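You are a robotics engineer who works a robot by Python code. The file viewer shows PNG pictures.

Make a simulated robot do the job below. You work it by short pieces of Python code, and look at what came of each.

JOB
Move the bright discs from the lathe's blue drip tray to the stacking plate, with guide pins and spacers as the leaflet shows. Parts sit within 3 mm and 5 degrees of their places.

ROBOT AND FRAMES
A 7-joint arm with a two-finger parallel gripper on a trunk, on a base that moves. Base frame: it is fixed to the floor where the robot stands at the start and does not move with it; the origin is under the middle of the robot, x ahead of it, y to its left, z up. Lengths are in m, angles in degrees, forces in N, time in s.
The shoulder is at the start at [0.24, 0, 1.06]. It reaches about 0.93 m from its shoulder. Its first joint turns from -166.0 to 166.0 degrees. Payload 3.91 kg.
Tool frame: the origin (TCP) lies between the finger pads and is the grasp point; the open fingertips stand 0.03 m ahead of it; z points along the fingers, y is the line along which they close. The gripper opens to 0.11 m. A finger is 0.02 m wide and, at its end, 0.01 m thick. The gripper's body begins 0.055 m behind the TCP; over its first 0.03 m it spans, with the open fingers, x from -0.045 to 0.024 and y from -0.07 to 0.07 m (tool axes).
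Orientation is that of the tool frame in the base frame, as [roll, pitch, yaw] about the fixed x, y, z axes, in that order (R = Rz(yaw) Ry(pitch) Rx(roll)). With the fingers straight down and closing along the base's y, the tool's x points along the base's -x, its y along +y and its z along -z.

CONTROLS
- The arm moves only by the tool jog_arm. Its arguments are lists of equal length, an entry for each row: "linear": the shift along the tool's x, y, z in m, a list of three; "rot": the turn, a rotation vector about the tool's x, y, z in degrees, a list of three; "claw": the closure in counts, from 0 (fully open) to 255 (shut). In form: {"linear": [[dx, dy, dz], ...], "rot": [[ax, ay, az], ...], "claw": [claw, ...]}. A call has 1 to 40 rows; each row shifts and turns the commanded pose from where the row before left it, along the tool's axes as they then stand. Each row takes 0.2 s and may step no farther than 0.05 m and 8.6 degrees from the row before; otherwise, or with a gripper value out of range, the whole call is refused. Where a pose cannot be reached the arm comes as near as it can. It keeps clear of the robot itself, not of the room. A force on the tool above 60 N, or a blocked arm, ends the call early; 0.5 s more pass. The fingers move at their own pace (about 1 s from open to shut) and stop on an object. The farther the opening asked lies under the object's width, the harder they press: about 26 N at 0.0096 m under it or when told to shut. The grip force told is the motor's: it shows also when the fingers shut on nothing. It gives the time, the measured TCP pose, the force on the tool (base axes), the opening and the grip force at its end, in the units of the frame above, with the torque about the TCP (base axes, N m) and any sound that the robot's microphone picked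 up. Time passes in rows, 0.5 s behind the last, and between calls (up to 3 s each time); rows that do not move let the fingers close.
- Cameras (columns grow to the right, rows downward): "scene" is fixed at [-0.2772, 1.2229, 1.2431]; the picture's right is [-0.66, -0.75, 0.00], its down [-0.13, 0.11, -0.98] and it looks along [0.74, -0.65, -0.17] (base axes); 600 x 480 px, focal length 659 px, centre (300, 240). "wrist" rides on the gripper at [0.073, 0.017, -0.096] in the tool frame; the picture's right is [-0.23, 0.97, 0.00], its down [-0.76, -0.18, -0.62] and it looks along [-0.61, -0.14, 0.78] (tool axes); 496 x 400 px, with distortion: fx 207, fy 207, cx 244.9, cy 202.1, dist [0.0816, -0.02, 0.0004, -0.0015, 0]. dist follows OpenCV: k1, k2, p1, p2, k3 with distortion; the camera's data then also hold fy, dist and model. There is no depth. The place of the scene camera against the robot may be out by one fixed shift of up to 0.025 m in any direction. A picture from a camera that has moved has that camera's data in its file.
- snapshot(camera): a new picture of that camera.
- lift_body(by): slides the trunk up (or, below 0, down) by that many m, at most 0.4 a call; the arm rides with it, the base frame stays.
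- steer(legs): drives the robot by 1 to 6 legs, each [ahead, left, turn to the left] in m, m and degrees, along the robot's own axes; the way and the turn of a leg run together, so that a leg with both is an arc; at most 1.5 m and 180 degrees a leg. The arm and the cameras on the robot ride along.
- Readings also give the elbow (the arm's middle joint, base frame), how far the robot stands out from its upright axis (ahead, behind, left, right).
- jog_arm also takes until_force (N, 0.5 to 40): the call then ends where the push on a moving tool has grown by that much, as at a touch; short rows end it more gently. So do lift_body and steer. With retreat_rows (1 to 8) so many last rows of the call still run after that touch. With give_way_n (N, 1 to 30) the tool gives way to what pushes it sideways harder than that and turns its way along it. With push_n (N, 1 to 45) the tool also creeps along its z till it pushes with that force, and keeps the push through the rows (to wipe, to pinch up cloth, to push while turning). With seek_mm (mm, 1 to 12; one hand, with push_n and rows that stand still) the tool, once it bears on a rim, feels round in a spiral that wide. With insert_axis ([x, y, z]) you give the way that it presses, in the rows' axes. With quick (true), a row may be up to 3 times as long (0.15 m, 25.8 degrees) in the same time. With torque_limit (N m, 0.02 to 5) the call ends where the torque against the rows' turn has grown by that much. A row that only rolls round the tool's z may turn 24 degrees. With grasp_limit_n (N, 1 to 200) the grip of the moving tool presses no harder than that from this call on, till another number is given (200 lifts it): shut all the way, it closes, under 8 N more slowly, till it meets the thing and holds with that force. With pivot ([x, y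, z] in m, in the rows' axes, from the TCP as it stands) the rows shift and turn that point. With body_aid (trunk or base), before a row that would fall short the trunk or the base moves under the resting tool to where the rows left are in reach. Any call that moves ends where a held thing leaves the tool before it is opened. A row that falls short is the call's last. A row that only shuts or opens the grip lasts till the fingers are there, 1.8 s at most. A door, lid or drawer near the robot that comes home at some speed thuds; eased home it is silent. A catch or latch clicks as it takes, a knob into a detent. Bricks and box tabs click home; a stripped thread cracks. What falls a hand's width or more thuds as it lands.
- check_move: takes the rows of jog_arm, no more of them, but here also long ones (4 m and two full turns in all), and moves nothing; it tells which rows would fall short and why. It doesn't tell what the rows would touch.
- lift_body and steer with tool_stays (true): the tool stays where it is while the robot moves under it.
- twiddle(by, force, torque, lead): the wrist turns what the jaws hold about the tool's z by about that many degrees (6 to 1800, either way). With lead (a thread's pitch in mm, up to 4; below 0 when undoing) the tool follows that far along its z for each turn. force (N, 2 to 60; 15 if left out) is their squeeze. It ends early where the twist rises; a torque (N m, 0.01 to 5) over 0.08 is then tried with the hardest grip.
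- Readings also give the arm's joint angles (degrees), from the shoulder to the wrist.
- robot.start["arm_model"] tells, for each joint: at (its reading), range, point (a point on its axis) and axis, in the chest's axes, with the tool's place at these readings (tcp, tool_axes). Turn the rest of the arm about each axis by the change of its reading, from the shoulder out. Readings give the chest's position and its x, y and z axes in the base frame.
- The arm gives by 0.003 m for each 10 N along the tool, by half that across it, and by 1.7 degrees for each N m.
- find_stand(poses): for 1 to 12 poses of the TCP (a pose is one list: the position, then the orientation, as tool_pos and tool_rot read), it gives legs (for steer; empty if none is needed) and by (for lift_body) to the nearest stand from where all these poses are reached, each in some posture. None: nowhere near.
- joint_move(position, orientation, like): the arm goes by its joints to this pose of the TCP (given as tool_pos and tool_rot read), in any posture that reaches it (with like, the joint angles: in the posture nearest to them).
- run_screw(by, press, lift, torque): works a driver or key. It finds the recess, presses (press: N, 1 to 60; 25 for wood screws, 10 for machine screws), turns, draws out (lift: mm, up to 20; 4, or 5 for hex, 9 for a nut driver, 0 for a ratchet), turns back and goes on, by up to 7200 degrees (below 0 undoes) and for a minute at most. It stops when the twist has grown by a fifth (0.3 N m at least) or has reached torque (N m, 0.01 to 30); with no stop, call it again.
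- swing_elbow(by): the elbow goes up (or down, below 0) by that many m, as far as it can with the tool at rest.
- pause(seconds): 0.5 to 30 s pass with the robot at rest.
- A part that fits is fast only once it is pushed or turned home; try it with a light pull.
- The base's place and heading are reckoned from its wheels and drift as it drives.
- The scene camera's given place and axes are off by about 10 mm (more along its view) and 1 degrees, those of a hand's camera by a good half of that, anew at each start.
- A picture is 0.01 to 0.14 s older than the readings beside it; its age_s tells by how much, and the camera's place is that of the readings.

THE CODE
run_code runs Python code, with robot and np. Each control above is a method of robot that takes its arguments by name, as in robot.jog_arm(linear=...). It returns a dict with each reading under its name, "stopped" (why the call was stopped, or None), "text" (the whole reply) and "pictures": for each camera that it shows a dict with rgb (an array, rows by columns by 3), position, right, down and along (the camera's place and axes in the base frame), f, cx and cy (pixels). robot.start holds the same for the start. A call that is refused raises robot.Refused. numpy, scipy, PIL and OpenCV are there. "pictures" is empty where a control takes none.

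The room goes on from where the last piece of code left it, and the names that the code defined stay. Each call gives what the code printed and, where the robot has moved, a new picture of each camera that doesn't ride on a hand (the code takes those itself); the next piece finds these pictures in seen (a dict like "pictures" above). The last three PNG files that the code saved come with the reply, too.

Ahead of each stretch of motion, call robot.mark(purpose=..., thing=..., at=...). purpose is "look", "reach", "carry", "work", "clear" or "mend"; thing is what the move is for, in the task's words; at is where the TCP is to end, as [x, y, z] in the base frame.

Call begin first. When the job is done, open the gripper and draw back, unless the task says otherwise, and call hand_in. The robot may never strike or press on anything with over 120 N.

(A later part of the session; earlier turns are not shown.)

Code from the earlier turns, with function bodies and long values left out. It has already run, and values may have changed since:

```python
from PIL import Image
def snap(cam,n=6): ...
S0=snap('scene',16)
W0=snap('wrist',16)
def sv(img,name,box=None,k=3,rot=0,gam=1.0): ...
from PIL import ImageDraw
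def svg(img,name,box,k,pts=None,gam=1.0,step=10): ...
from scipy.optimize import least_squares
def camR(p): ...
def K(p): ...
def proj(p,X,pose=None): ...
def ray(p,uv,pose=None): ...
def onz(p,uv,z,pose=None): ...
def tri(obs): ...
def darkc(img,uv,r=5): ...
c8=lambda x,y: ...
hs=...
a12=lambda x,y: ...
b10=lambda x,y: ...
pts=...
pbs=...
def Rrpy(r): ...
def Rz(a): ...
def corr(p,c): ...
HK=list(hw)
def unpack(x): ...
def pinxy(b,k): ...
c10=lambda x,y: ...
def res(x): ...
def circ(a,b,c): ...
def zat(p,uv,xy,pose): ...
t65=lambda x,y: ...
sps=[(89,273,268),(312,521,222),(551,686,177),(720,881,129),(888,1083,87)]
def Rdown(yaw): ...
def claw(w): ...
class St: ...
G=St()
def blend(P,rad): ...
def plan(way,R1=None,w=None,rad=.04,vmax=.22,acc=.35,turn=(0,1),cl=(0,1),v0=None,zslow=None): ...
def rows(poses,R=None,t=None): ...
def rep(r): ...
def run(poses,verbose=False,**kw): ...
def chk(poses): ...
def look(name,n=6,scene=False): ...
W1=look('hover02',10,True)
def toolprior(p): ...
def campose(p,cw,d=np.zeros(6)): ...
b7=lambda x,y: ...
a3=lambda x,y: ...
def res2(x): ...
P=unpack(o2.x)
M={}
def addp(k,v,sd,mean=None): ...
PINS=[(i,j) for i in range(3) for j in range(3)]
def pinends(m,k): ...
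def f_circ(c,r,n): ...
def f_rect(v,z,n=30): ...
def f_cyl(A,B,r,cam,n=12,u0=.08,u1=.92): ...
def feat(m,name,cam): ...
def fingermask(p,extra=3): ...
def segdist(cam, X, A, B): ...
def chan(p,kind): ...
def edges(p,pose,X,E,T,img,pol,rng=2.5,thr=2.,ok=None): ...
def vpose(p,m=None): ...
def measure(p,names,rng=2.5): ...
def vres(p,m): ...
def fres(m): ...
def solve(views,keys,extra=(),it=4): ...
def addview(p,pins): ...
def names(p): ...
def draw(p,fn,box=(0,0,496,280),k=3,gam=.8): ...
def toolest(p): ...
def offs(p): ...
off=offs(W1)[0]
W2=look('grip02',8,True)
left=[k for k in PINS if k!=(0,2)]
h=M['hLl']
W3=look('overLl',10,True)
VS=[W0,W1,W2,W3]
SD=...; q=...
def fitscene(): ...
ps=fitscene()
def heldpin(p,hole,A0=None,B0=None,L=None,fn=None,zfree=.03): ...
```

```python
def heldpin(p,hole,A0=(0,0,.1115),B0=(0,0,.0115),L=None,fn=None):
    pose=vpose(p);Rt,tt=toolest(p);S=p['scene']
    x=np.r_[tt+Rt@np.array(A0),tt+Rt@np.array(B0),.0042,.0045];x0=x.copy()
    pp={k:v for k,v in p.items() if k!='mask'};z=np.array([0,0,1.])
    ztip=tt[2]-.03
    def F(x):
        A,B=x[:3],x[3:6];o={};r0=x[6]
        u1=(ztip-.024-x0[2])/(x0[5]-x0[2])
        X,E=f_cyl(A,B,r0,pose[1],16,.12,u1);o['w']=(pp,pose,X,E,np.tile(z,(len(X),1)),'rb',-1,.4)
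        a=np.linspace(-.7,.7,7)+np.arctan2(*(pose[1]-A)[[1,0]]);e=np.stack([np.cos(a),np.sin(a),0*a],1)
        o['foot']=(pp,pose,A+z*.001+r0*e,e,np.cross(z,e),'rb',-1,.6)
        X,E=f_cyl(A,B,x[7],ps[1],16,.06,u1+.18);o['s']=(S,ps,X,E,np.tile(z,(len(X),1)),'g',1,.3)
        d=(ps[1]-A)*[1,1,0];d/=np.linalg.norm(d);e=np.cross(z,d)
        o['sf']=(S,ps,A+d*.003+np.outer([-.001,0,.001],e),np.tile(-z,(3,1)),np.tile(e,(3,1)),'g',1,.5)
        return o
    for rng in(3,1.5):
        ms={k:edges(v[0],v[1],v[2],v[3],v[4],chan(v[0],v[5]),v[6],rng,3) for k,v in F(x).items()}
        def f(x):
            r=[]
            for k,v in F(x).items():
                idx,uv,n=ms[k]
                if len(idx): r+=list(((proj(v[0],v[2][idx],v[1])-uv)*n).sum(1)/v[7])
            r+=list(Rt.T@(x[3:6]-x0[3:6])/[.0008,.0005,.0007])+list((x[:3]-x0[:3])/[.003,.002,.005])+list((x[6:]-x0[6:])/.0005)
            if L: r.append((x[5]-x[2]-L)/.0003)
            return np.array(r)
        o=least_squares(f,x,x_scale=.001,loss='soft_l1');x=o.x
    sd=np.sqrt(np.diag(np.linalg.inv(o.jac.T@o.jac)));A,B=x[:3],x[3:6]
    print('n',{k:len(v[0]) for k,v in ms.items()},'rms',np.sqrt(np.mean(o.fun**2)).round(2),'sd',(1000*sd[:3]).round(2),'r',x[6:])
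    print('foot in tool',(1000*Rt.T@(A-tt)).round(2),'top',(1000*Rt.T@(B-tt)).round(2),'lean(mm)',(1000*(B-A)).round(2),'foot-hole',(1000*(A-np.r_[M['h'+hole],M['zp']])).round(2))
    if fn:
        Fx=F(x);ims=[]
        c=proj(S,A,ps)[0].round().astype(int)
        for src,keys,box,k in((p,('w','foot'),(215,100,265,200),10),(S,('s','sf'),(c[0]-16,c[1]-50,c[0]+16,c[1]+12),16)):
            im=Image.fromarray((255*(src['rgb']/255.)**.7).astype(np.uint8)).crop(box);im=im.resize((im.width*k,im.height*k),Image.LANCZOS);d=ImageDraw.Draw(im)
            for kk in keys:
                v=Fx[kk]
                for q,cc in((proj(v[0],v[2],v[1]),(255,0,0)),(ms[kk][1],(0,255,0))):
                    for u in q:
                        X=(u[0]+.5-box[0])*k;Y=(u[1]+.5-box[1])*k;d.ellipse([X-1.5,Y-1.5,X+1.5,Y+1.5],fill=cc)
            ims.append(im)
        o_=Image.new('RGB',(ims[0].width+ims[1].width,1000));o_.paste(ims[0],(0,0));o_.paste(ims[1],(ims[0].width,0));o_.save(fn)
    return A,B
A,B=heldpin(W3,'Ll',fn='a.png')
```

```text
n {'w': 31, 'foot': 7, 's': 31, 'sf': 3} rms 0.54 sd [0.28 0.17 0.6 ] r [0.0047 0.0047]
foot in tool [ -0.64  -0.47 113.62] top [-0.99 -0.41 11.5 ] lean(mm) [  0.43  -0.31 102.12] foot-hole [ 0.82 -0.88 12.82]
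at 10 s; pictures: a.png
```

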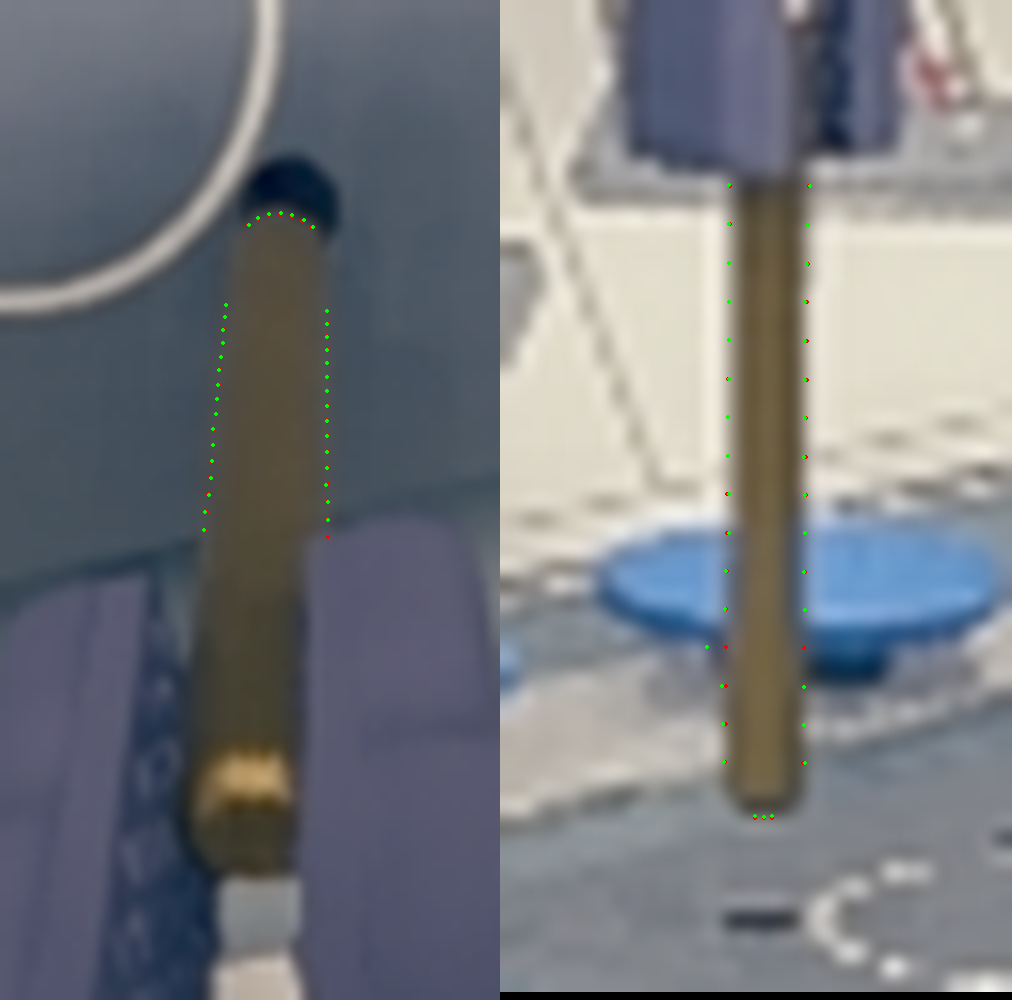

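```python
d=np.r_[M['hLl'],M['zp']]-A
t0_=G.t.copy();zs_=np.cumsum([3,4,3,2,2,3,4,4,3,2,1.5,1.5,1.5,1.5])/1000
pl=[(G.R,t0_+np.r_[d[:2]*min(1,(i+1)/2),-z_],255) for i,z_ in enumerate(zs_)]
r=run(pl,verbose=True,until_force=5)
W4=look('inLl',8,True);addview(W4,left);W4['occ']=[(np.r_[M['hLl'],.88],np.r_[M['hLl'],.965],.0045)];W4['filled']=['Lf','Ll']
for rng in(3,1.5):
    measure(W4,names(W4),rng);SD,q=solve([W4],['vinLl'],it=3)
print(q,offs(W4),toolest(W4)[1],toolest(W4)[1]-toolest(W3)[1])
svg(W4['rgb'],'b.png',(180,70,320,230),7,gam=.7)
```

```text
t 13.6 pos [0.6006, 0.3641, 0.9736] d(mm) [1.  0.2 4.6] rot [179.9, 0.1, -178.2] F [0.7, -0.7, 0.6] M [-0.05, -0.07, 0.03] w 0.0089 25.9 stop stopped in row 14: the force on the tool changed by as much as was asked; the commanded pose now lies on the row's line, as far along as the tool got
t: 13.6
tool_pos: [0.6006, 0.3641, 0.9736]
tool_rot: [179.9, 0.1, -178.2]
wrist_force: [0.7, -0.7, 0.6]
wrist_torque: [-0.05, -0.07, 0.03]
grip_width: 0.0089
gripper_force: 25.9
joint angles: [5.4, 106.1, -86.5, 98.1, -73.6, 91.0, -88.5]
elbow: [0.584, 0.0013, 1.1611]
joints allow a turn about the tool's z of: [260.0, -80.0]
trunk travel left (down, up): [-0.575, 0.108]
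robot x, y, heading: [0.0009, -0.0013, 0.1]
stands out: [0.671, 0.34, 0.42, 0.34]
chest position: [0.1393, -0.0007, 1.0587]
chest axes: [[1.0, 0.0, 0.0], [0.0, 1.0, 0.0], [0.0, 0.0, 1.0]]
stopped in row 14: the force on the tool changed by as much as was asked; the commanded pose now lies on the row's line, as far along as the tool got
inLl cam in tool [ 0.0737  0.0169 -0.0965] [ 0.0185  0.0399 -0.0308]
[0.2] (array([0.0011, 0.0005, 0.0052]), array([ 0.1325, -0.0763,  0.1436])) [0.6006 0.3643 0.9742] [-0.0006  0.0013 -0.032 ]
at 14 s; pictures: scene, b.png
```

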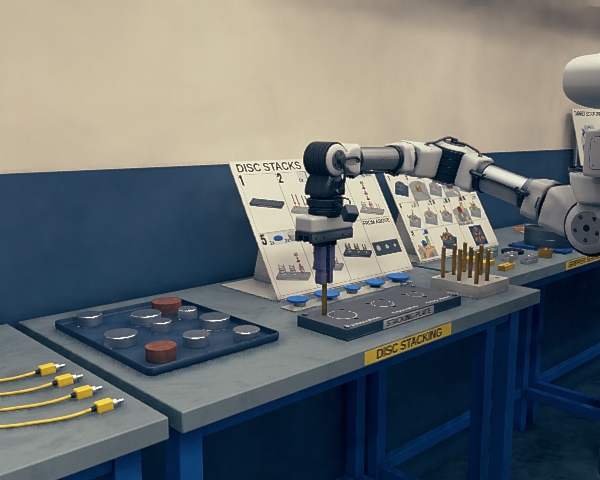

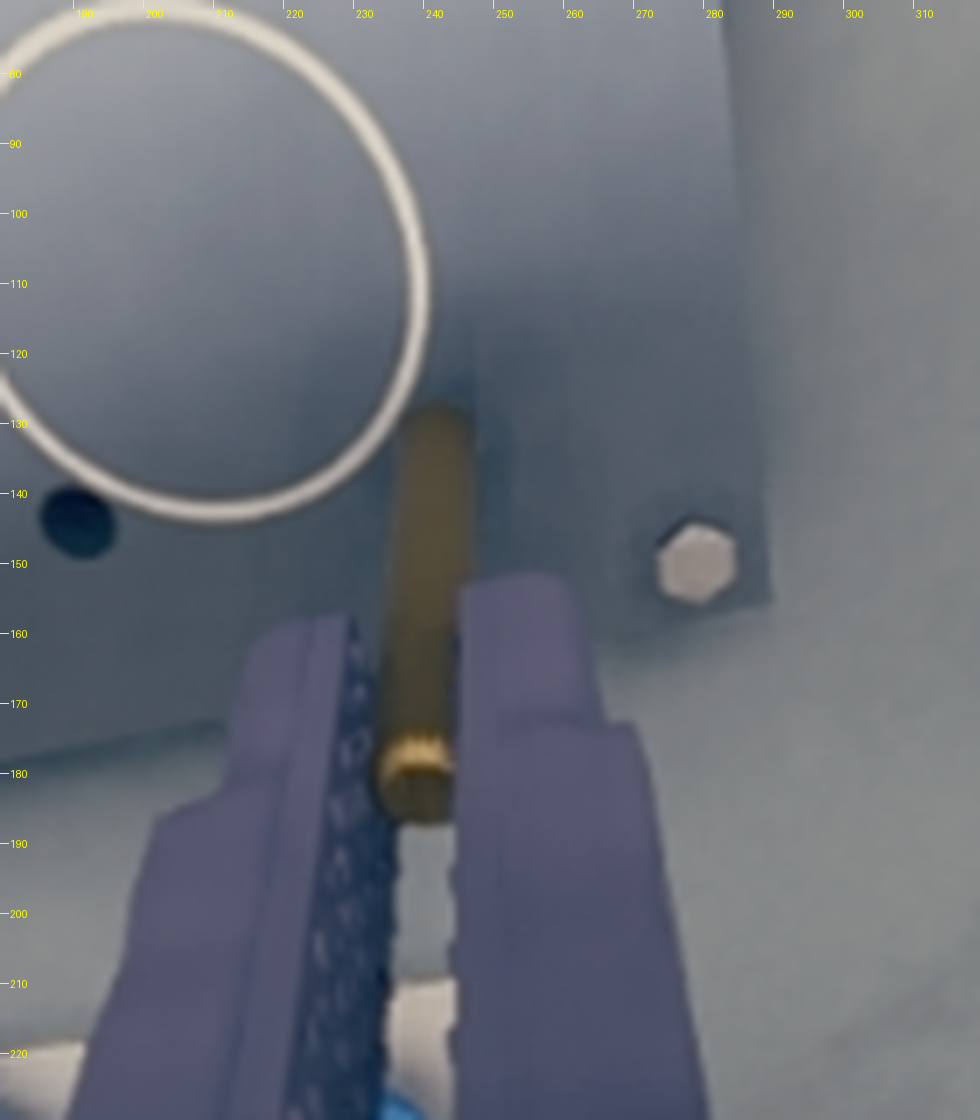

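```python
def loc(name,pins,filled=(),occ=(),scene=True,n=8):
    p=look(name,n,scene);addview(p,pins);p['filled']=list(filled)+['Lf'];p['occ']=list(occ)+[(np.r_[M['h'+k],.88],np.r_[M['h'+k],.962],.0045) for k in filled]
    for rng in(3,1.5):
        measure(p,names(p),rng);SD,q=solve([p],['v'+name],it=3)
    o=offs(p);print('  fit',q,'tool',toolest(p)[1],'off',(o[0]*1000).round(1),o[1].round(2),'sd',(SD['v'+name][3:]*1000).round(2));return p
offP=np.array([.0009,.0003,.0011]);offB=np.array([-.0005,.0007,0])
G.t=np.r_[G.t[:2],toolest(W4)[1][2]-offP[2]]
filled=['Ll']
def next_pin(k,ztop=1.03,depth=.019,dx=0):
    tg=np.r_[pinxy(M['bg'],k),M['zt'][0]+.03-depth]-offB+G.R@np.array([dx,0,0])
    robot.mark(purpose='clear',thing='guide pin',at=[G.t[0],G.t[1],ztop])
    run([(G.R,G.t,claw(.022))])
    robot.mark(purpose='reach',thing='guide pin',at=list(tg))
    pl=plan([np.r_[G.t[:2],ztop],np.r_[tg[:2],ztop],tg],w=.024,rad=[(.032,.08),(.08,.03)],zslow=(.03,.07))
    pl+=[(pl[-1][0],pl[-1][1],255)]
    return run(pl)
r=next_pin((1,2))
left.remove((1,2))
W5=loc('grip12',left,filled,[pinends(M,(1,2))+(.0045,)])
print('pin-tool',1000*(pinends(M,(1,2))[1]-toolest(W5)[1]))
draw(W5,'a.png')
```

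```text
t 14.3 pos [0.5992, 0.3653, 0.9729] d(mm) [-0.4  1.4 -0.2] rot [179.9, 0.1, -178.2] F [0.3, -0.3, 0.0] M [-0.02, -0.01, 0.02] w 0.0215 0.1 stop None
t 19.4 pos [0.5816, -0.1361, 0.9723] d(mm) [ 0.2  0.6 -0.7] rot [-180.0, 0.1, -178.5] F [0.3, 0.6, 0.4] M [-0.03, 0.01, -0.01] w 0.0087 26.1 stop None
grip12 cam in tool [ 0.0732  0.0164 -0.0972] [-0.0079  0.0787 -0.0632]
  fit [0.59] tool [ 0.5815 -0.1362  0.9729] off [ 0.1  0.5 -0.1] [ 0.05 -0.06 -0.29] sd [0.07 0.05 0.11]
pin-tool [ -0.3646   0.496  -10.9442]
at 19 s; pictures: scene, a.png
```

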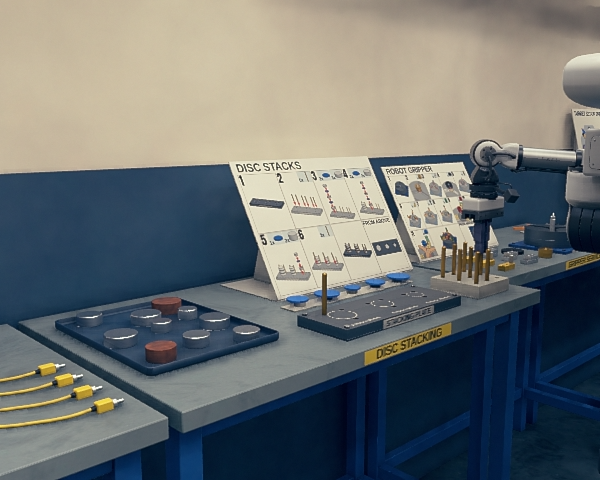

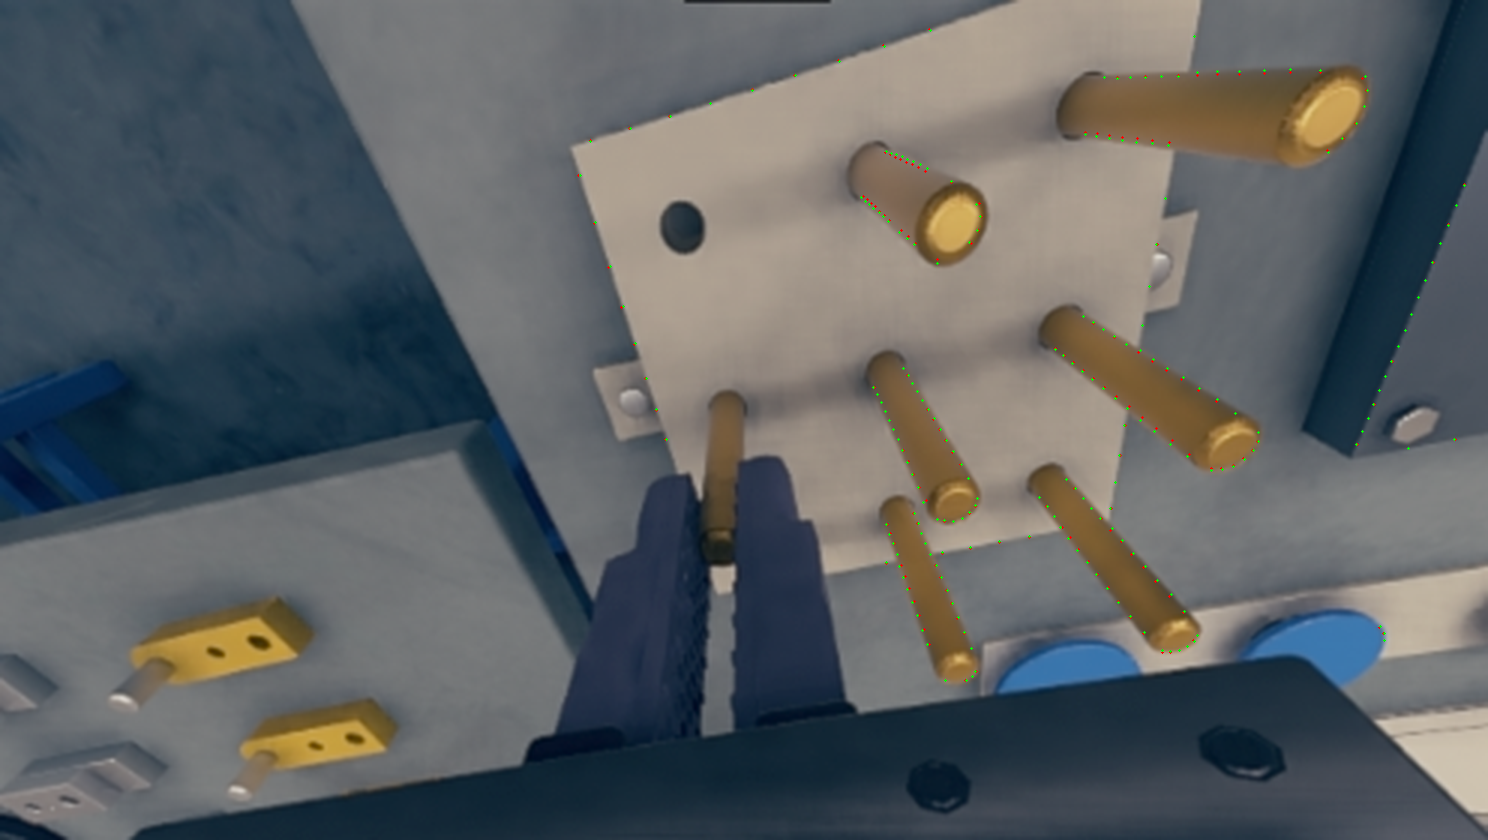

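```python
def carry_pin(hk,zh=1.003,foot=.1126):
    h=M['h'+hk]-offP[:2]
    robot.mark(purpose='carry',thing='guide pin',at=[h[0],h[1],.974])
    D=np.linalg.norm(h-G.t[:2])
    r=run(plan([np.r_[G.t[:2],1.095],np.r_[h,1.095],np.r_[h,zh]],rad=[(.06,.06),(.06,.05)],v0=(.03,.07)))
    p=loc('over'+hk,left,filled,[(np.r_[M['h'+hk],.89],np.r_[M['h'+hk],.993],.0045)])
    A,B=heldpin(p,hk,A0=(-.0005,-.0003,foot),B0=(-.0005,-.0003,.0115),fn='a.png')
    return p,A,B
p,A,B=carry_pin('Lr')
```

```text
t 24.4 pos [0.604, 0.3158, 1.0022] d(mm) [ 2.5  1.2 -0.8] rot [179.9, 0.1, -178.5] F [0.9, 0.2, 0.0] M [0.02, 0.02, -0.02] w 0.0087 26.6 stop None
overLr cam in tool [ 0.0738  0.0159 -0.0975] [ 0.0401  0.0202 -0.245 ]
  fit [0.23] tool [0.6037 0.3164 1.004 ] off [2.2 1.7 1. ] [ 0.08 -0.06 -0.17] sd [0.1  0.08 0.11]
n {'w': 32, 'foot': 7, 's': 32, 'sf': 3} rms 0.54 sd [0.27 0.17 0.59] r [0.0046 0.0045]
foot in tool [ -0.1   -0.16 112.09] top [ 0.19 -0.21 11.5 ] lean(mm) [ -0.4   -0.19 100.59] foot-hole [ 1.57  1.41 12.21]
at 24 s; pictures: scene, a.png
```

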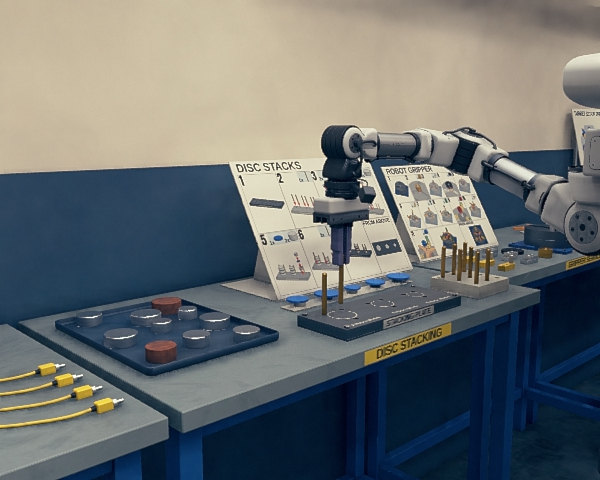

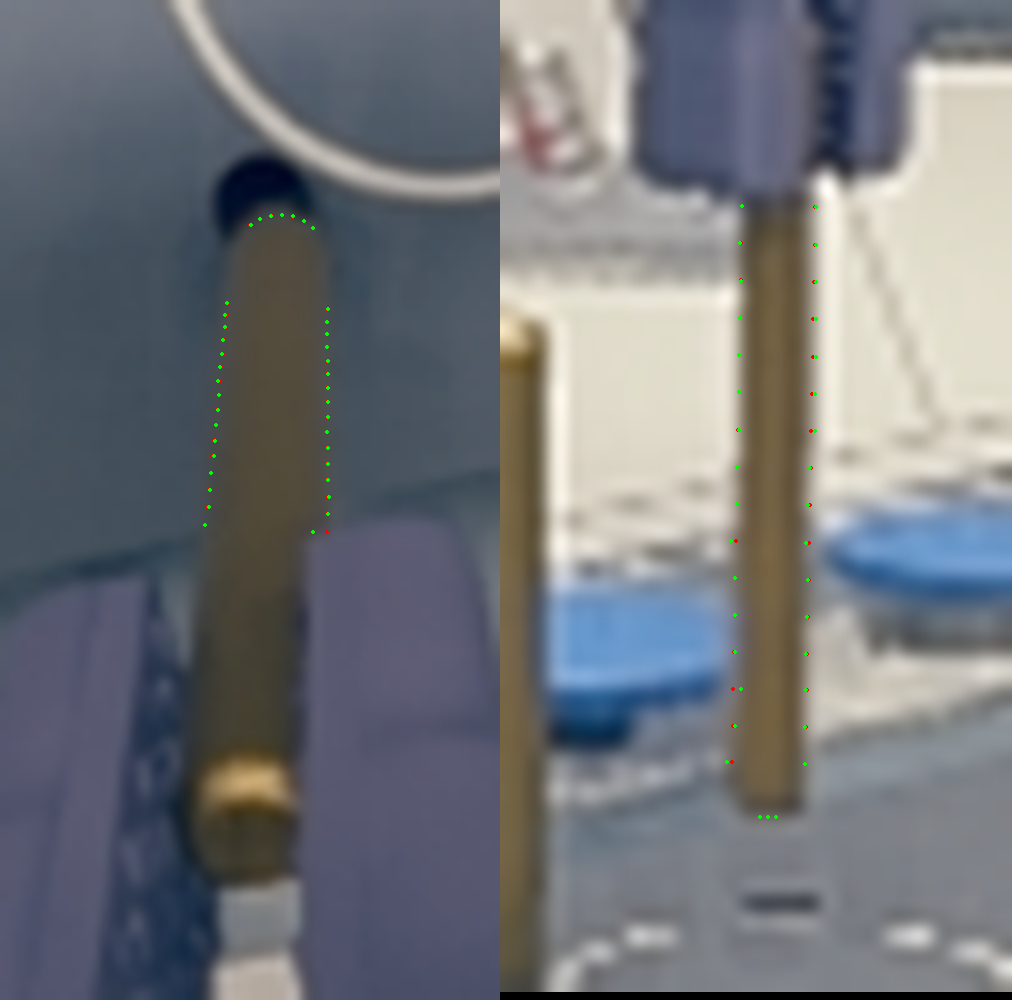

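```python
def insert_pin(p,A,hk):
    global offP
    d=np.r_[M['h'+hk],M['zp']]-A;gap=-d[2]*1000;off0=offs(p)[0]
    zs_=np.r_[np.array([.22,.52,.78,1.])*(gap-1),gap+np.array([1,4,8,12,15,17,18.5,19.7,20.9,22])]/1000
    t0_=G.t.copy()
    pl=[(G.R,t0_+np.r_[d[:2]*min(1,(i+1)/2),-z_],255) for i,z_ in enumerate(zs_)]
    r=run(pl,until_force=4)
    q=loc('in'+hk,left,filled+[hk],scene=False)
    dz=toolest(p)[1][2]-toolest(q)[1][2]
    if r['stopped']: G.t=np.r_[G.t[:2],t0_[2]-dz];q['cmd']=(G.R,G.t.copy())
    offP=offs(q)[0]
    print('depth in hole (mm)',round(1000*dz-gap,1),'offP',offP)
    return q,1000*dz-gap
q,dep=insert_pin(p,A,'Lr')
svg(q['rgb'],'b.png',(180,70,320,230),5,gam=.7)
```

```text
t 27.6 pos [0.601, 0.314, 0.9732] d(mm) [1.1 0.8 4.4] rot [179.6, 0.4, -178.4] F [0.3, -0.3, 1.1] M [0.03, -0.01, -0.01] w 0.0087 26.0 stop stopped in row 14: the force on the tool changed by as much as was asked; the commanded pose now lies on the row's line, as far along as the tool got
t: 27.6
tool_pos: [0.601, 0.314, 0.9732]
tool_rot: [179.6, 0.4, -178.4]
wrist_force: [0.3, -0.3, 1.1]
wrist_torque: [0.03, -0.01, -0.01]
grip_width: 0.0087
gripper_force: 26.0
joint angles: [14.1, 107.2, -85.3, 105.8, -72.6, 89.3, -89.1]
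elbow: [0.5821, -0.0493, 1.1692]
joints allow a turn about the tool's z of: [260.0, -80.0]
trunk travel left (down, up): [-0.575, 0.107]
robot x, y, heading: [0.0009, -0.0013, 0.1]
stands out: [0.667, 0.34, 0.37, 0.34]
chest position: [0.1393, -0.0007, 1.0592]
chest axes: [[1.0, 0.0, 0.0], [0.0, 1.0, 0.0], [0.0, 0.0, 1.0]]
stopped in row 14: the force on the tool changed by as much as was asked; the commanded pose now lies on the row's line, as far along as the tool got
inLr cam in tool [ 0.0729  0.0159 -0.096 ] [ 0.0292 -0.0425  0.0152]
  fit [0.24] tool [0.6012 0.3137 0.9737] off [1.3 0.4 4.9] [ 0.44 -0.36 -0.16] sd [0.09 0.07 0.1 ]
depth in hole (mm) 18.1 offP [0.0013 0.0004 0.001 ]
at 28 s; pictures: scene, b.png
```

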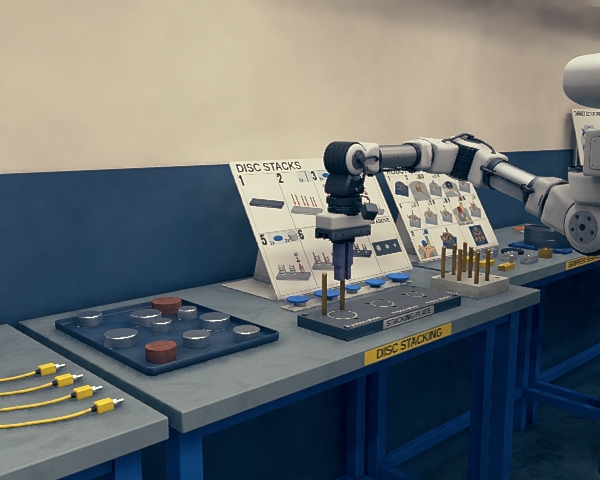

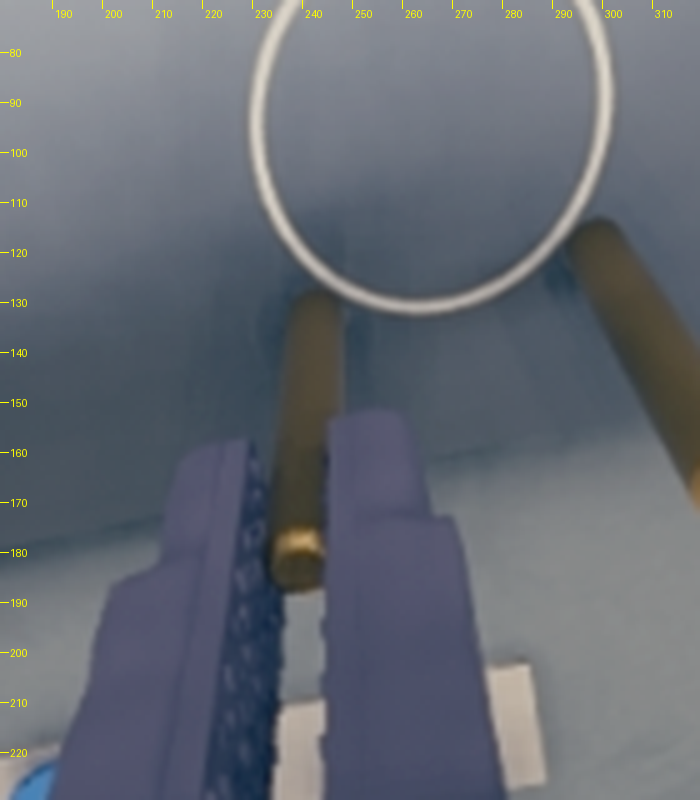

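```python
def fetch_pin(k,**kw):
    global offB
    r=next_pin(k,**kw);left.remove(k)
    p=loc('grip%d%d'%k,left,filled,[pinends(M,k)+(.0045,)],scene=False,n=5)
    e=1000*(pinends(M,k)[1]-toolest(p)[1]);print('pin top-tool',e.round(1));offB=offs(p)[0]
    assert .0075<r['grip_width']<.0098 and np.hypot(*r['wrist_force'][:2])<5
    return p,e
filled.append('Lr')
pg,e=fetch_pin((2,2))
p,A,B=carry_pin('Ml')
```

```text
t 28.6 pos [0.6006, 0.3137, 0.9731] d(mm) [0.7 0.5 0.4] rot [180.0, 0.1, -178.4] F [0.1, -0.5, 0.2] M [0.0, 0.0, 0.01] w 0.0216 0.1 stop None
t 33.5 pos [0.6249, -0.1354, 0.973] d(mm) [-1.2  0.2  0. ] rot [-179.9, 0.2, -178.4] F [0.4, 0.0, 0.0] M [0.01, -0.01, 0.01] w 0.0089 26.3 stop None
grip22 cam in tool [ 0.072   0.0162 -0.0966] [0.1158 0.0367 0.0105]
  fit [0.78] tool [ 0.6256 -0.1347  0.9722] off [-0.5  0.9 -0.7] [-0.   -0.25 -0.26] sd [0.07 0.07 0.13]
pin top-tool [ -0.1  -0.2 -10.3]
t 38.1 pos [0.6005, 0.2402, 1.0035] d(mm) [1.1 0.4 0.5] rot [180.0, 0.2, -178.4] F [0.4, 0.7, -1.1] M [0.03, 0.03, 0.0] w 0.0089 26.0 stop None
overMl cam in tool [ 0.0727  0.0179 -0.0954] [ 0.0596  0.0453 -0.1421]
  fit [0.27] tool [0.6003 0.241  1.0033] off [0.9 1.2 0.3] [ 0.07 -0.15 -0.07] sd [0.1  0.09 0.07]
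n {'w': 31, 'foot': 7, 's': 31, 'sf': 3} rms 0.35 sd [0.27 0.17 0.6 ] r [0.0046 0.0045]
foot in tool [ -0.4   -0.36 111.54] top [-0.55 -0.1  11.5 ] lean(mm) [ -0.13   0.16 100.04] foot-hole [ 0.33  0.56 12.06]
at 38 s; pictures: scene, a.png
```

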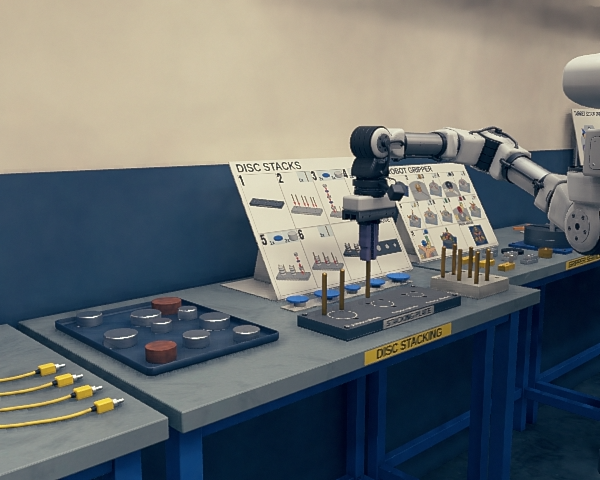

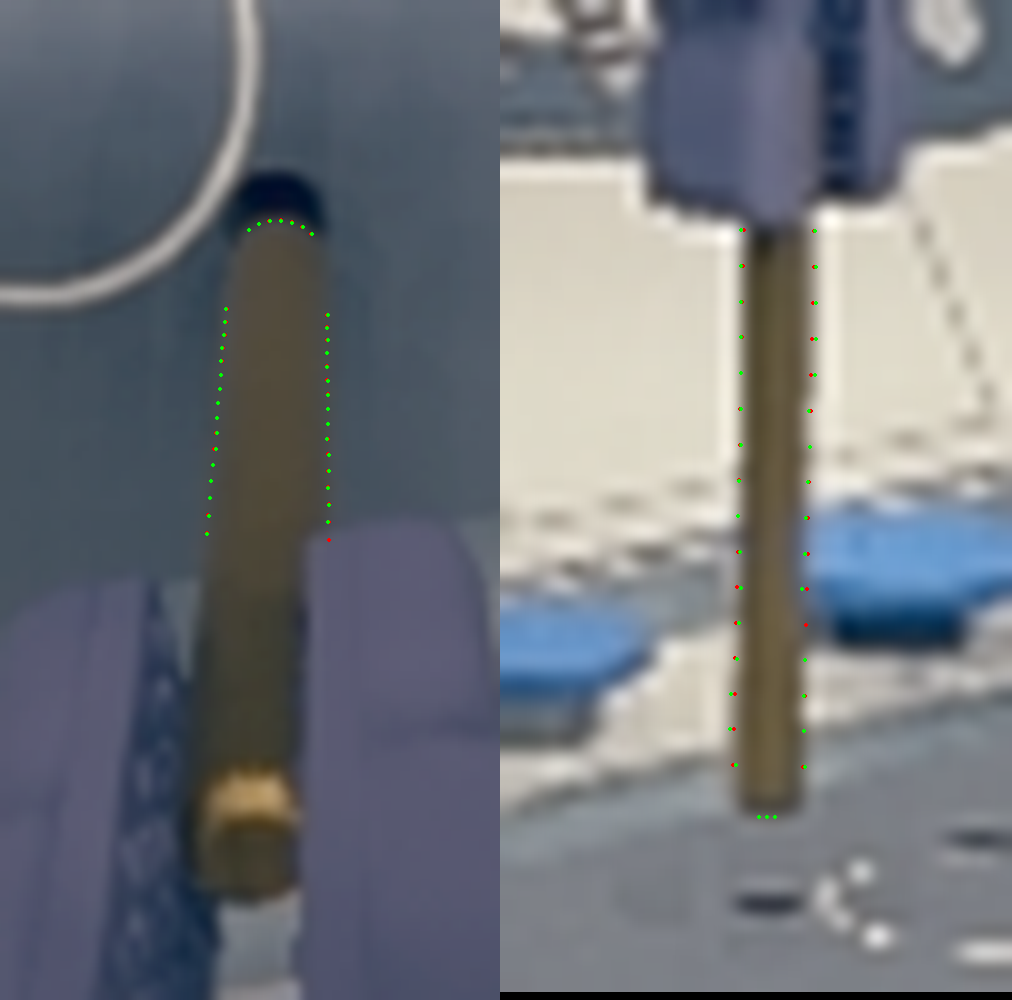

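```python
q,dep=insert_pin(p,A,'Ml')
assert dep>17
filled.append('Ml')
pg,e=fetch_pin((0,1))
p,A,B=carry_pin('Mr')
```

```text
t 41.2 pos [0.5987, 0.2386, 0.9724] d(mm) [-0.4 -0.6  3.5] rot [179.8, 0.4, -178.4] F [1.3, 1.4, 0.3] M [0.14, -0.07, -0.01] w 0.0089 26.2 stop stopped in row 13: the force on the tool changed by as much as was asked; the commanded pose now lies on the row's line, as far along as the tool got
t: 41.2
tool_pos: [0.5987, 0.2386, 0.9724]
tool_rot: [179.8, 0.4, -178.4]
wrist_force: [1.3, 1.4, 0.3]
wrist_torque: [0.14, -0.07, -0.01]
grip_width: 0.0089
gripper_force: 26.2
joint angles: [26.5, 107.1, -82.5, 115.0, -71.6, 89.1, -92.0]
elbow: [0.5611, -0.1195, 1.1731]
joints allow a turn about the tool's z of: [270.0, -80.0]
trunk travel left (down, up): [-0.575, 0.108]
robot x, y, heading: [0.0009, -0.0013, 0.1]
stands out: [0.656, 0.34, 0.34, 0.34]
chest position: [0.1393, -0.0007, 1.0589]
chest axes: [[1.0, 0.0, 0.0], [0.0, 1.0, 0.0], [0.0, 0.0, 1.0]]
stopped in row 13: the force on the tool changed by as much as was asked; the commanded pose now lies on the row's line, as far along as the tool got
inMl cam in tool [ 0.072   0.0177 -0.0976] [ 0.0861  0.0282 -0.0566]
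  fit [0.29] tool [0.5996 0.2394 0.973 ] off [0.5 0.2 4.1] [ 0.24 -0.33 -0.1 ] sd [0.09 0.07 0.06]
depth in hole (mm) 18.2 offP [0.0005 0.0002 0.0003]
t 42.0 pos [0.5991, 0.2387, 0.9722] d(mm) [ 0.  -0.5 -0.6] rot [-179.9, 0.0, -178.4] F [-0.4, -0.5, -0.2] M [-0.03, 0.0, 0.01] w 0.0219 0.0 stop None
t 46.2 pos [0.5348, -0.0927, 0.9736] d(mm) [-0.7  0.7 -0.1] rot [179.8, 0.1, -178.2] F [0.2, -1.0, 0.6] M [0.02, 0.03, -0.04] w 0.0087 26.3 stop None
grip01 cam in tool [ 0.0732  0.0167 -0.0965] [ 0.0299 -0.0806 -0.0271]
  fit [0.17] tool [ 0.5348 -0.0929  0.9736] off [-0.7  0.4 -0. ] [ 0.21 -0.13 -0.04] sd [0.13 0.07 0.18]
pin top-tool [  0.1   0.3 -11.7]
t 50.5 pos [0.6016, 0.1982, 1.002] d(mm) [ 0.3  0.  -1. ] rot [179.9, 0.0, -178.2] F [0.3, 0.3, -0.7] M [-0.05, 0.01, -0.01] w 0.0087 25.9 stop None
overMr cam in tool [ 0.0745  0.0183 -0.0974] [ 0.1399 -0.0986 -0.1403]
  fit [0.28] tool [0.601  0.1987 1.0039] off [-0.2  0.5  0.9] [ 0.06  0.06 -0.04] sd [0.1  0.09 0.06]
n {'w': 31, 'foot': 7, 's': 32, 'sf': 3} rms 0.73 sd [0.29 0.17 0.65] r [0.0046 0.0047]
foot in tool [ -0.32  -0.27 112.59] top [-0.66  0.07 11.5 ] lean(mm) [  0.44   0.23 101.09] foot-hole [-0.54  0.23 11.6 ]
at 51 s; pictures: scene, a.png
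```

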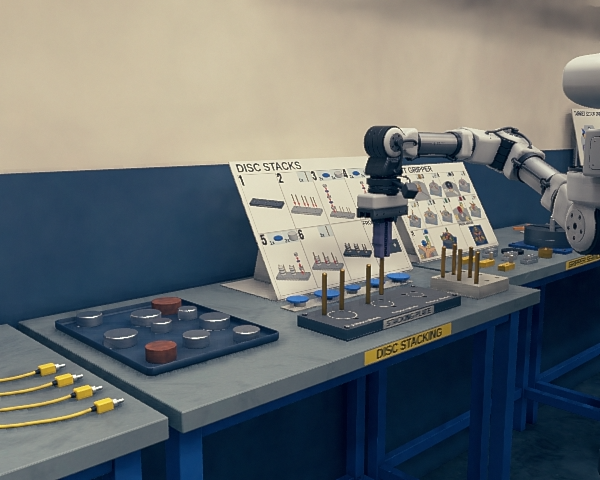

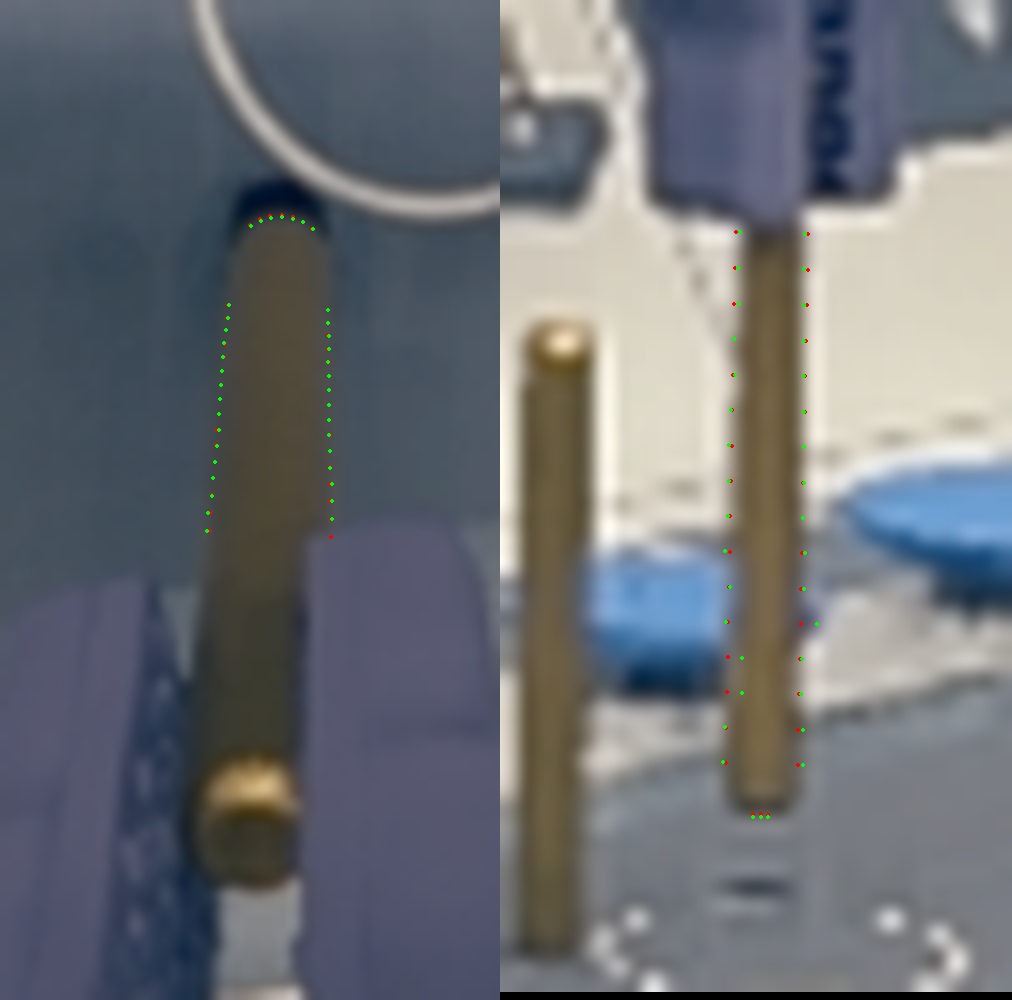

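```python
q,dep=insert_pin(p,A,'Mr')
assert dep>17
filled.append('Mr')
pg,e=fetch_pin((1,1))
p,A,B=carry_pin('Sl')
```

```text
t 53.7 pos [0.6026, 0.1978, 0.973] d(mm) [ 0.8 -0.1  3.6] rot [-179.9, -0.1, -178.2] F [0.1, 0.0, 0.6] M [-0.01, 0.0, -0.06] w 0.0087 26.1 stop stopped in row 14: the force on the tool changed by as much as was asked; the commanded pose now lies on the row's line, as far along as the tool got
t: 53.7
tool_pos: [0.6026, 0.1978, 0.973]
tool_rot: [-179.9, -0.1, -178.2]
wrist_force: [0.1, 0.0, 0.6]
wrist_torque: [-0.01, 0.0, -0.06]
grip_width: 0.0087
gripper_force: 26.1
joint angles: [33.4, 107.1, -81.1, 118.4, -70.8, 89.4, -95.4]
elbow: [0.5451, -0.1583, 1.1701]
joints allow a turn about the tool's z of: [270.0, -80.0]
trunk travel left (down, up): [-0.575, 0.108]
robot x, y, heading: [0.0009, -0.0013, 0.1]
stands out: [0.647, 0.34, 0.34, 0.34]
chest position: [0.1392, 0.0009, 1.0592]
chest axes: [[1.0, 0.0, 0.0], [0.0, 1.0, 0.0], [0.0, 0.0, 1.0]]
stopped in row 14: the force on the tool changed by as much as was asked; the commanded pose now lies on the row's line, as far along as the tool got
inMr cam in tool [ 0.0742  0.0176 -0.0968] [-0.1491 -0.0268  0.2276]
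  fit [0.31] tool [0.6021 0.1982 0.974 ] off [0.3 0.3 4.6] [ 0.02  0.02 -0.05] sd [0.1  0.07 0.06]
depth in hole (mm) 18.3 offP [0.0003 0.0003 0.0009]
t 54.5 pos [0.6026, 0.1978, 0.9729] d(mm) [ 0.8 -0.1 -0.2] rot [180.0, -0.1, -178.2] F [-0.1, -1.0, 0.5] M [0.02, -0.01, -0.02] w 0.0217 0.1 stop None
t 58.7 pos [0.58, -0.0918, 0.9728] d(mm) [-0.4 -0.  -0.2] rot [179.9, 0.1, -178.3] F [-0.3, 0.0, 0.1] M [0.0, -0.01, -0.01] w 0.0089 25.8 stop None
grip11 cam in tool [ 0.0725  0.0158 -0.0953] [-0.2383  0.0964 -0.0647]
  fit [0.3] tool [ 0.5802 -0.0917  0.9725] off [-0.3  0.1 -0.5] [ 0.13 -0.32 -0.06] sd [0.08 0.06 0.14]
pin top-tool [ -0.4   0.3 -10.5]
t 62.7 pos [0.601, 0.1266, 1.0015] d(mm) [ 1.1  0.3 -1.5] rot [180.0, 0.0, -178.3] F [-0.3, 0.1, 0.5] M [0.01, -0.03, -0.02] w 0.0089 26.3 stop None
overSl cam in tool [ 0.0757  0.0172 -0.0974] [-0.0635 -0.0064 -0.0492]
  fit [0.51] tool [0.5999 0.1274 1.0038] off [-0.   1.1  0.8] [-0.01 -0.16 -0.09] sd [0.09 0.09 0.07]
n {'w': 31, 'foot': 7, 's': 29, 'sf': 3} rms 0.34 sd [0.27 0.17 0.63] r [0.0047 0.0047]
foot in tool [  0.39  -0.18 111.28] top [-0.46 -0.37 11.5 ] lean(mm) [ 0.57 -0.15 99.79] foot-hole [-0.33  0.67 12.79]
at 63 s; pictures: scene, a.png
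```

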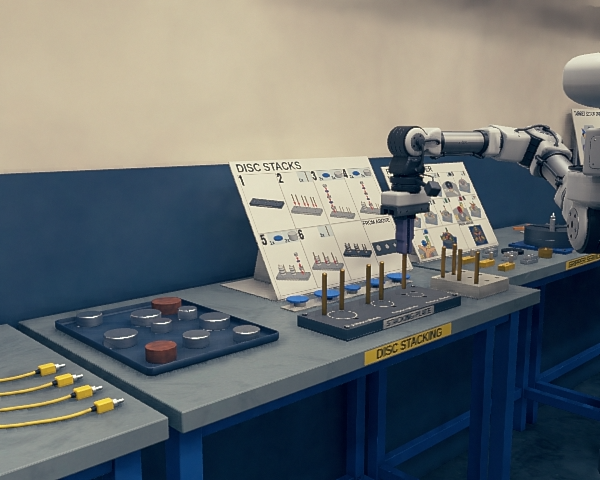

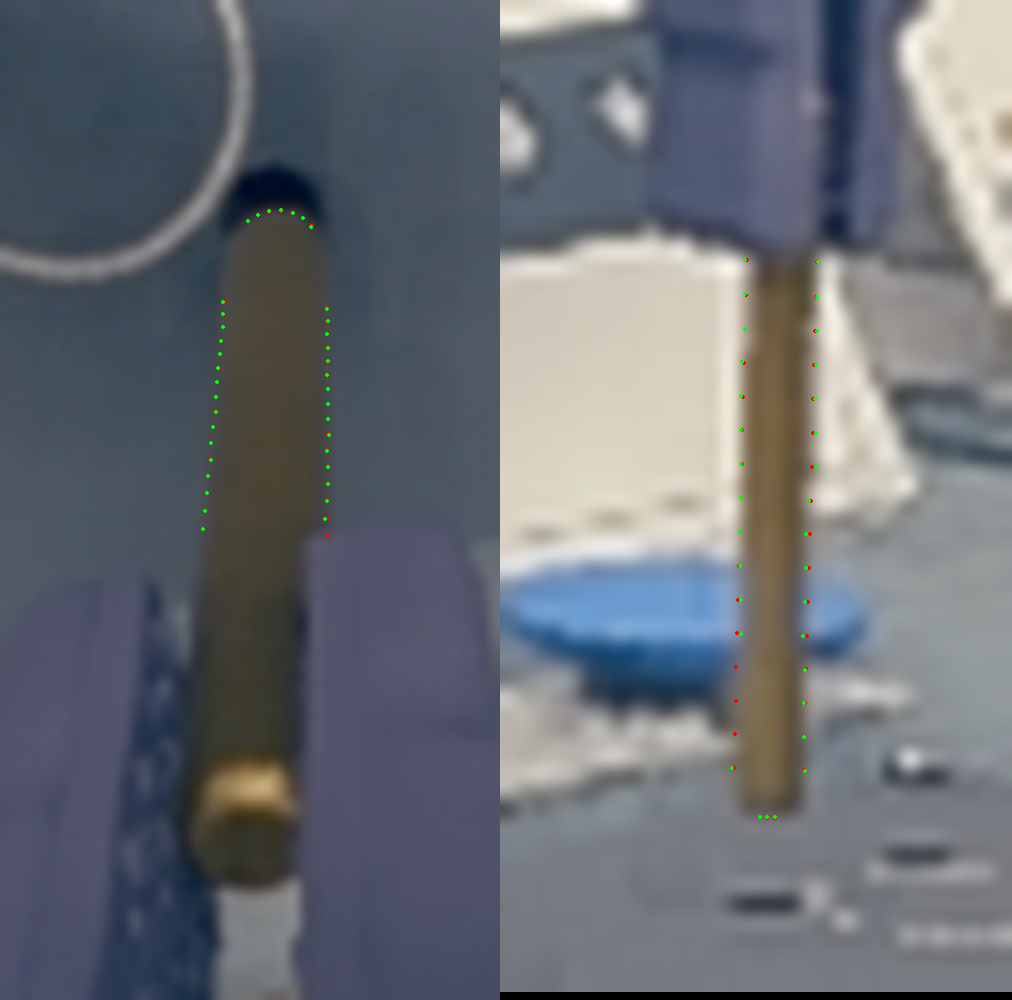

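```python
q,dep=insert_pin(p,A,'Sl')
assert dep>17
filled.append('Sl')
pg,e=fetch_pin((2,1))
p,A,B=carry_pin('Sr')
```

```text
t 65.9 pos [0.5993, 0.1247, 0.9719] d(mm) [-0.9 -0.9  3.7] rot [179.5, 0.2, -178.4] F [-0.1, 0.3, 1.5] M [0.03, -0.06, -0.04] w 0.0089 26.1 stop stopped in row 13: the force on the tool changed by as much as was asked; the commanded pose now lies on the row's line, as far along as the tool got
t: 65.9
tool_pos: [0.5993, 0.1247, 0.9719]
tool_rot: [179.5, 0.2, -178.4]
wrist_force: [-0.1, 0.3, 1.5]
wrist_torque: [0.03, -0.06, -0.04]
grip_width: 0.0089
gripper_force: 26.1
joint angles: [46.6, 107.4, -79.5, 124.5, -69.9, 87.9, -102.4]
elbow: [0.4975, -0.224, 1.1783]
joints allow a turn about the tool's z of: [280.0, -70.0]
trunk travel left (down, up): [-0.576, 0.106]
robot x, y, heading: [0.0009, -0.0013, 0.1]
stands out: [0.645, 0.34, 0.34, 0.34]
chest position: [0.1404, -0.0004, 1.0613]
chest axes: [[1.0, -0.0001, 0.0], [0.0001, 1.0, -0.0001], [0.0, 0.0001, 1.0]]
stopped in row 13: the force on the tool changed by as much as was asked; the commanded pose now lies on the row's line, as far along as the tool got
inSl cam in tool [ 0.0728  0.018  -0.0977] [-0.0755 -0.0901 -0.1036]
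  fit [0.51] tool [0.6002 0.1253 0.973 ] off [-0.1 -0.3  4.8] [ 0.47 -0.29 -0.18] sd [0.08 0.09 0.07]
depth in hole (mm) 17.9 offP [-0.0001 -0.0003  0.0008]
t 66.6 pos [0.5994, 0.1249, 0.9718] d(mm) [-0.8 -0.7 -0.5] rot [179.9, -0.1, -178.3] F [-0.3, 0.2, -1.1] M [-0.02, -0.02, 0.0] w 0.022 0.0 stop None
t 70.3 pos [0.6232, -0.0922, 0.9724] d(mm) [-1.5 -1.8 -1. ] rot [179.8, 0.0, -178.2] F [-0.1, 0.5, -0.9] M [0.05, 0.03, -0.02] w 0.009 25.9 stop None
grip21 cam in tool [ 0.0722  0.0168 -0.0961] [ 0.0072 -0.0577  0.023 ]
  fit [0.35] tool [ 0.624  -0.0915  0.9726] off [-0.7 -1.2 -0.8] [ 0.24 -0.07 -0.14] sd [0.09 0.08 0.14]
pin top-tool [  0.3   1.5 -10.7]
t 74.1 pos [0.6002, 0.0933, 1.0038] d(mm) [-0.9  1.5  0.8] rot [179.8, 0.0, -178.2] F [0.2, -0.8, -0.7] M [0.0, -0.01, 0.02] w 0.009 25.5 stop None
overSr cam in tool [ 0.0704  0.0156 -0.0962] [ 0.0751 -0.0201  0.0121]
  fit [0.44] tool [0.601  0.0927 1.0038] off [-0.1  0.9  0.8] [ 0.22 -0.06 -0.1 ] sd [0.08 0.1  0.07]
n {'w': 31, 'foot': 7, 's': 31, 'sf': 3} rms 0.55 sd [0.27 0.17 0.64] r [0.0048 0.0048]
foot in tool [ -1.49  -0.24 112.45] top [-0.45  0.09 11.5 ] lean(mm) [ -1.15  -0.09 100.95] foot-hole [ 1.6   1.5  11.62]
at 74 s; pictures: scene, a.png
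```

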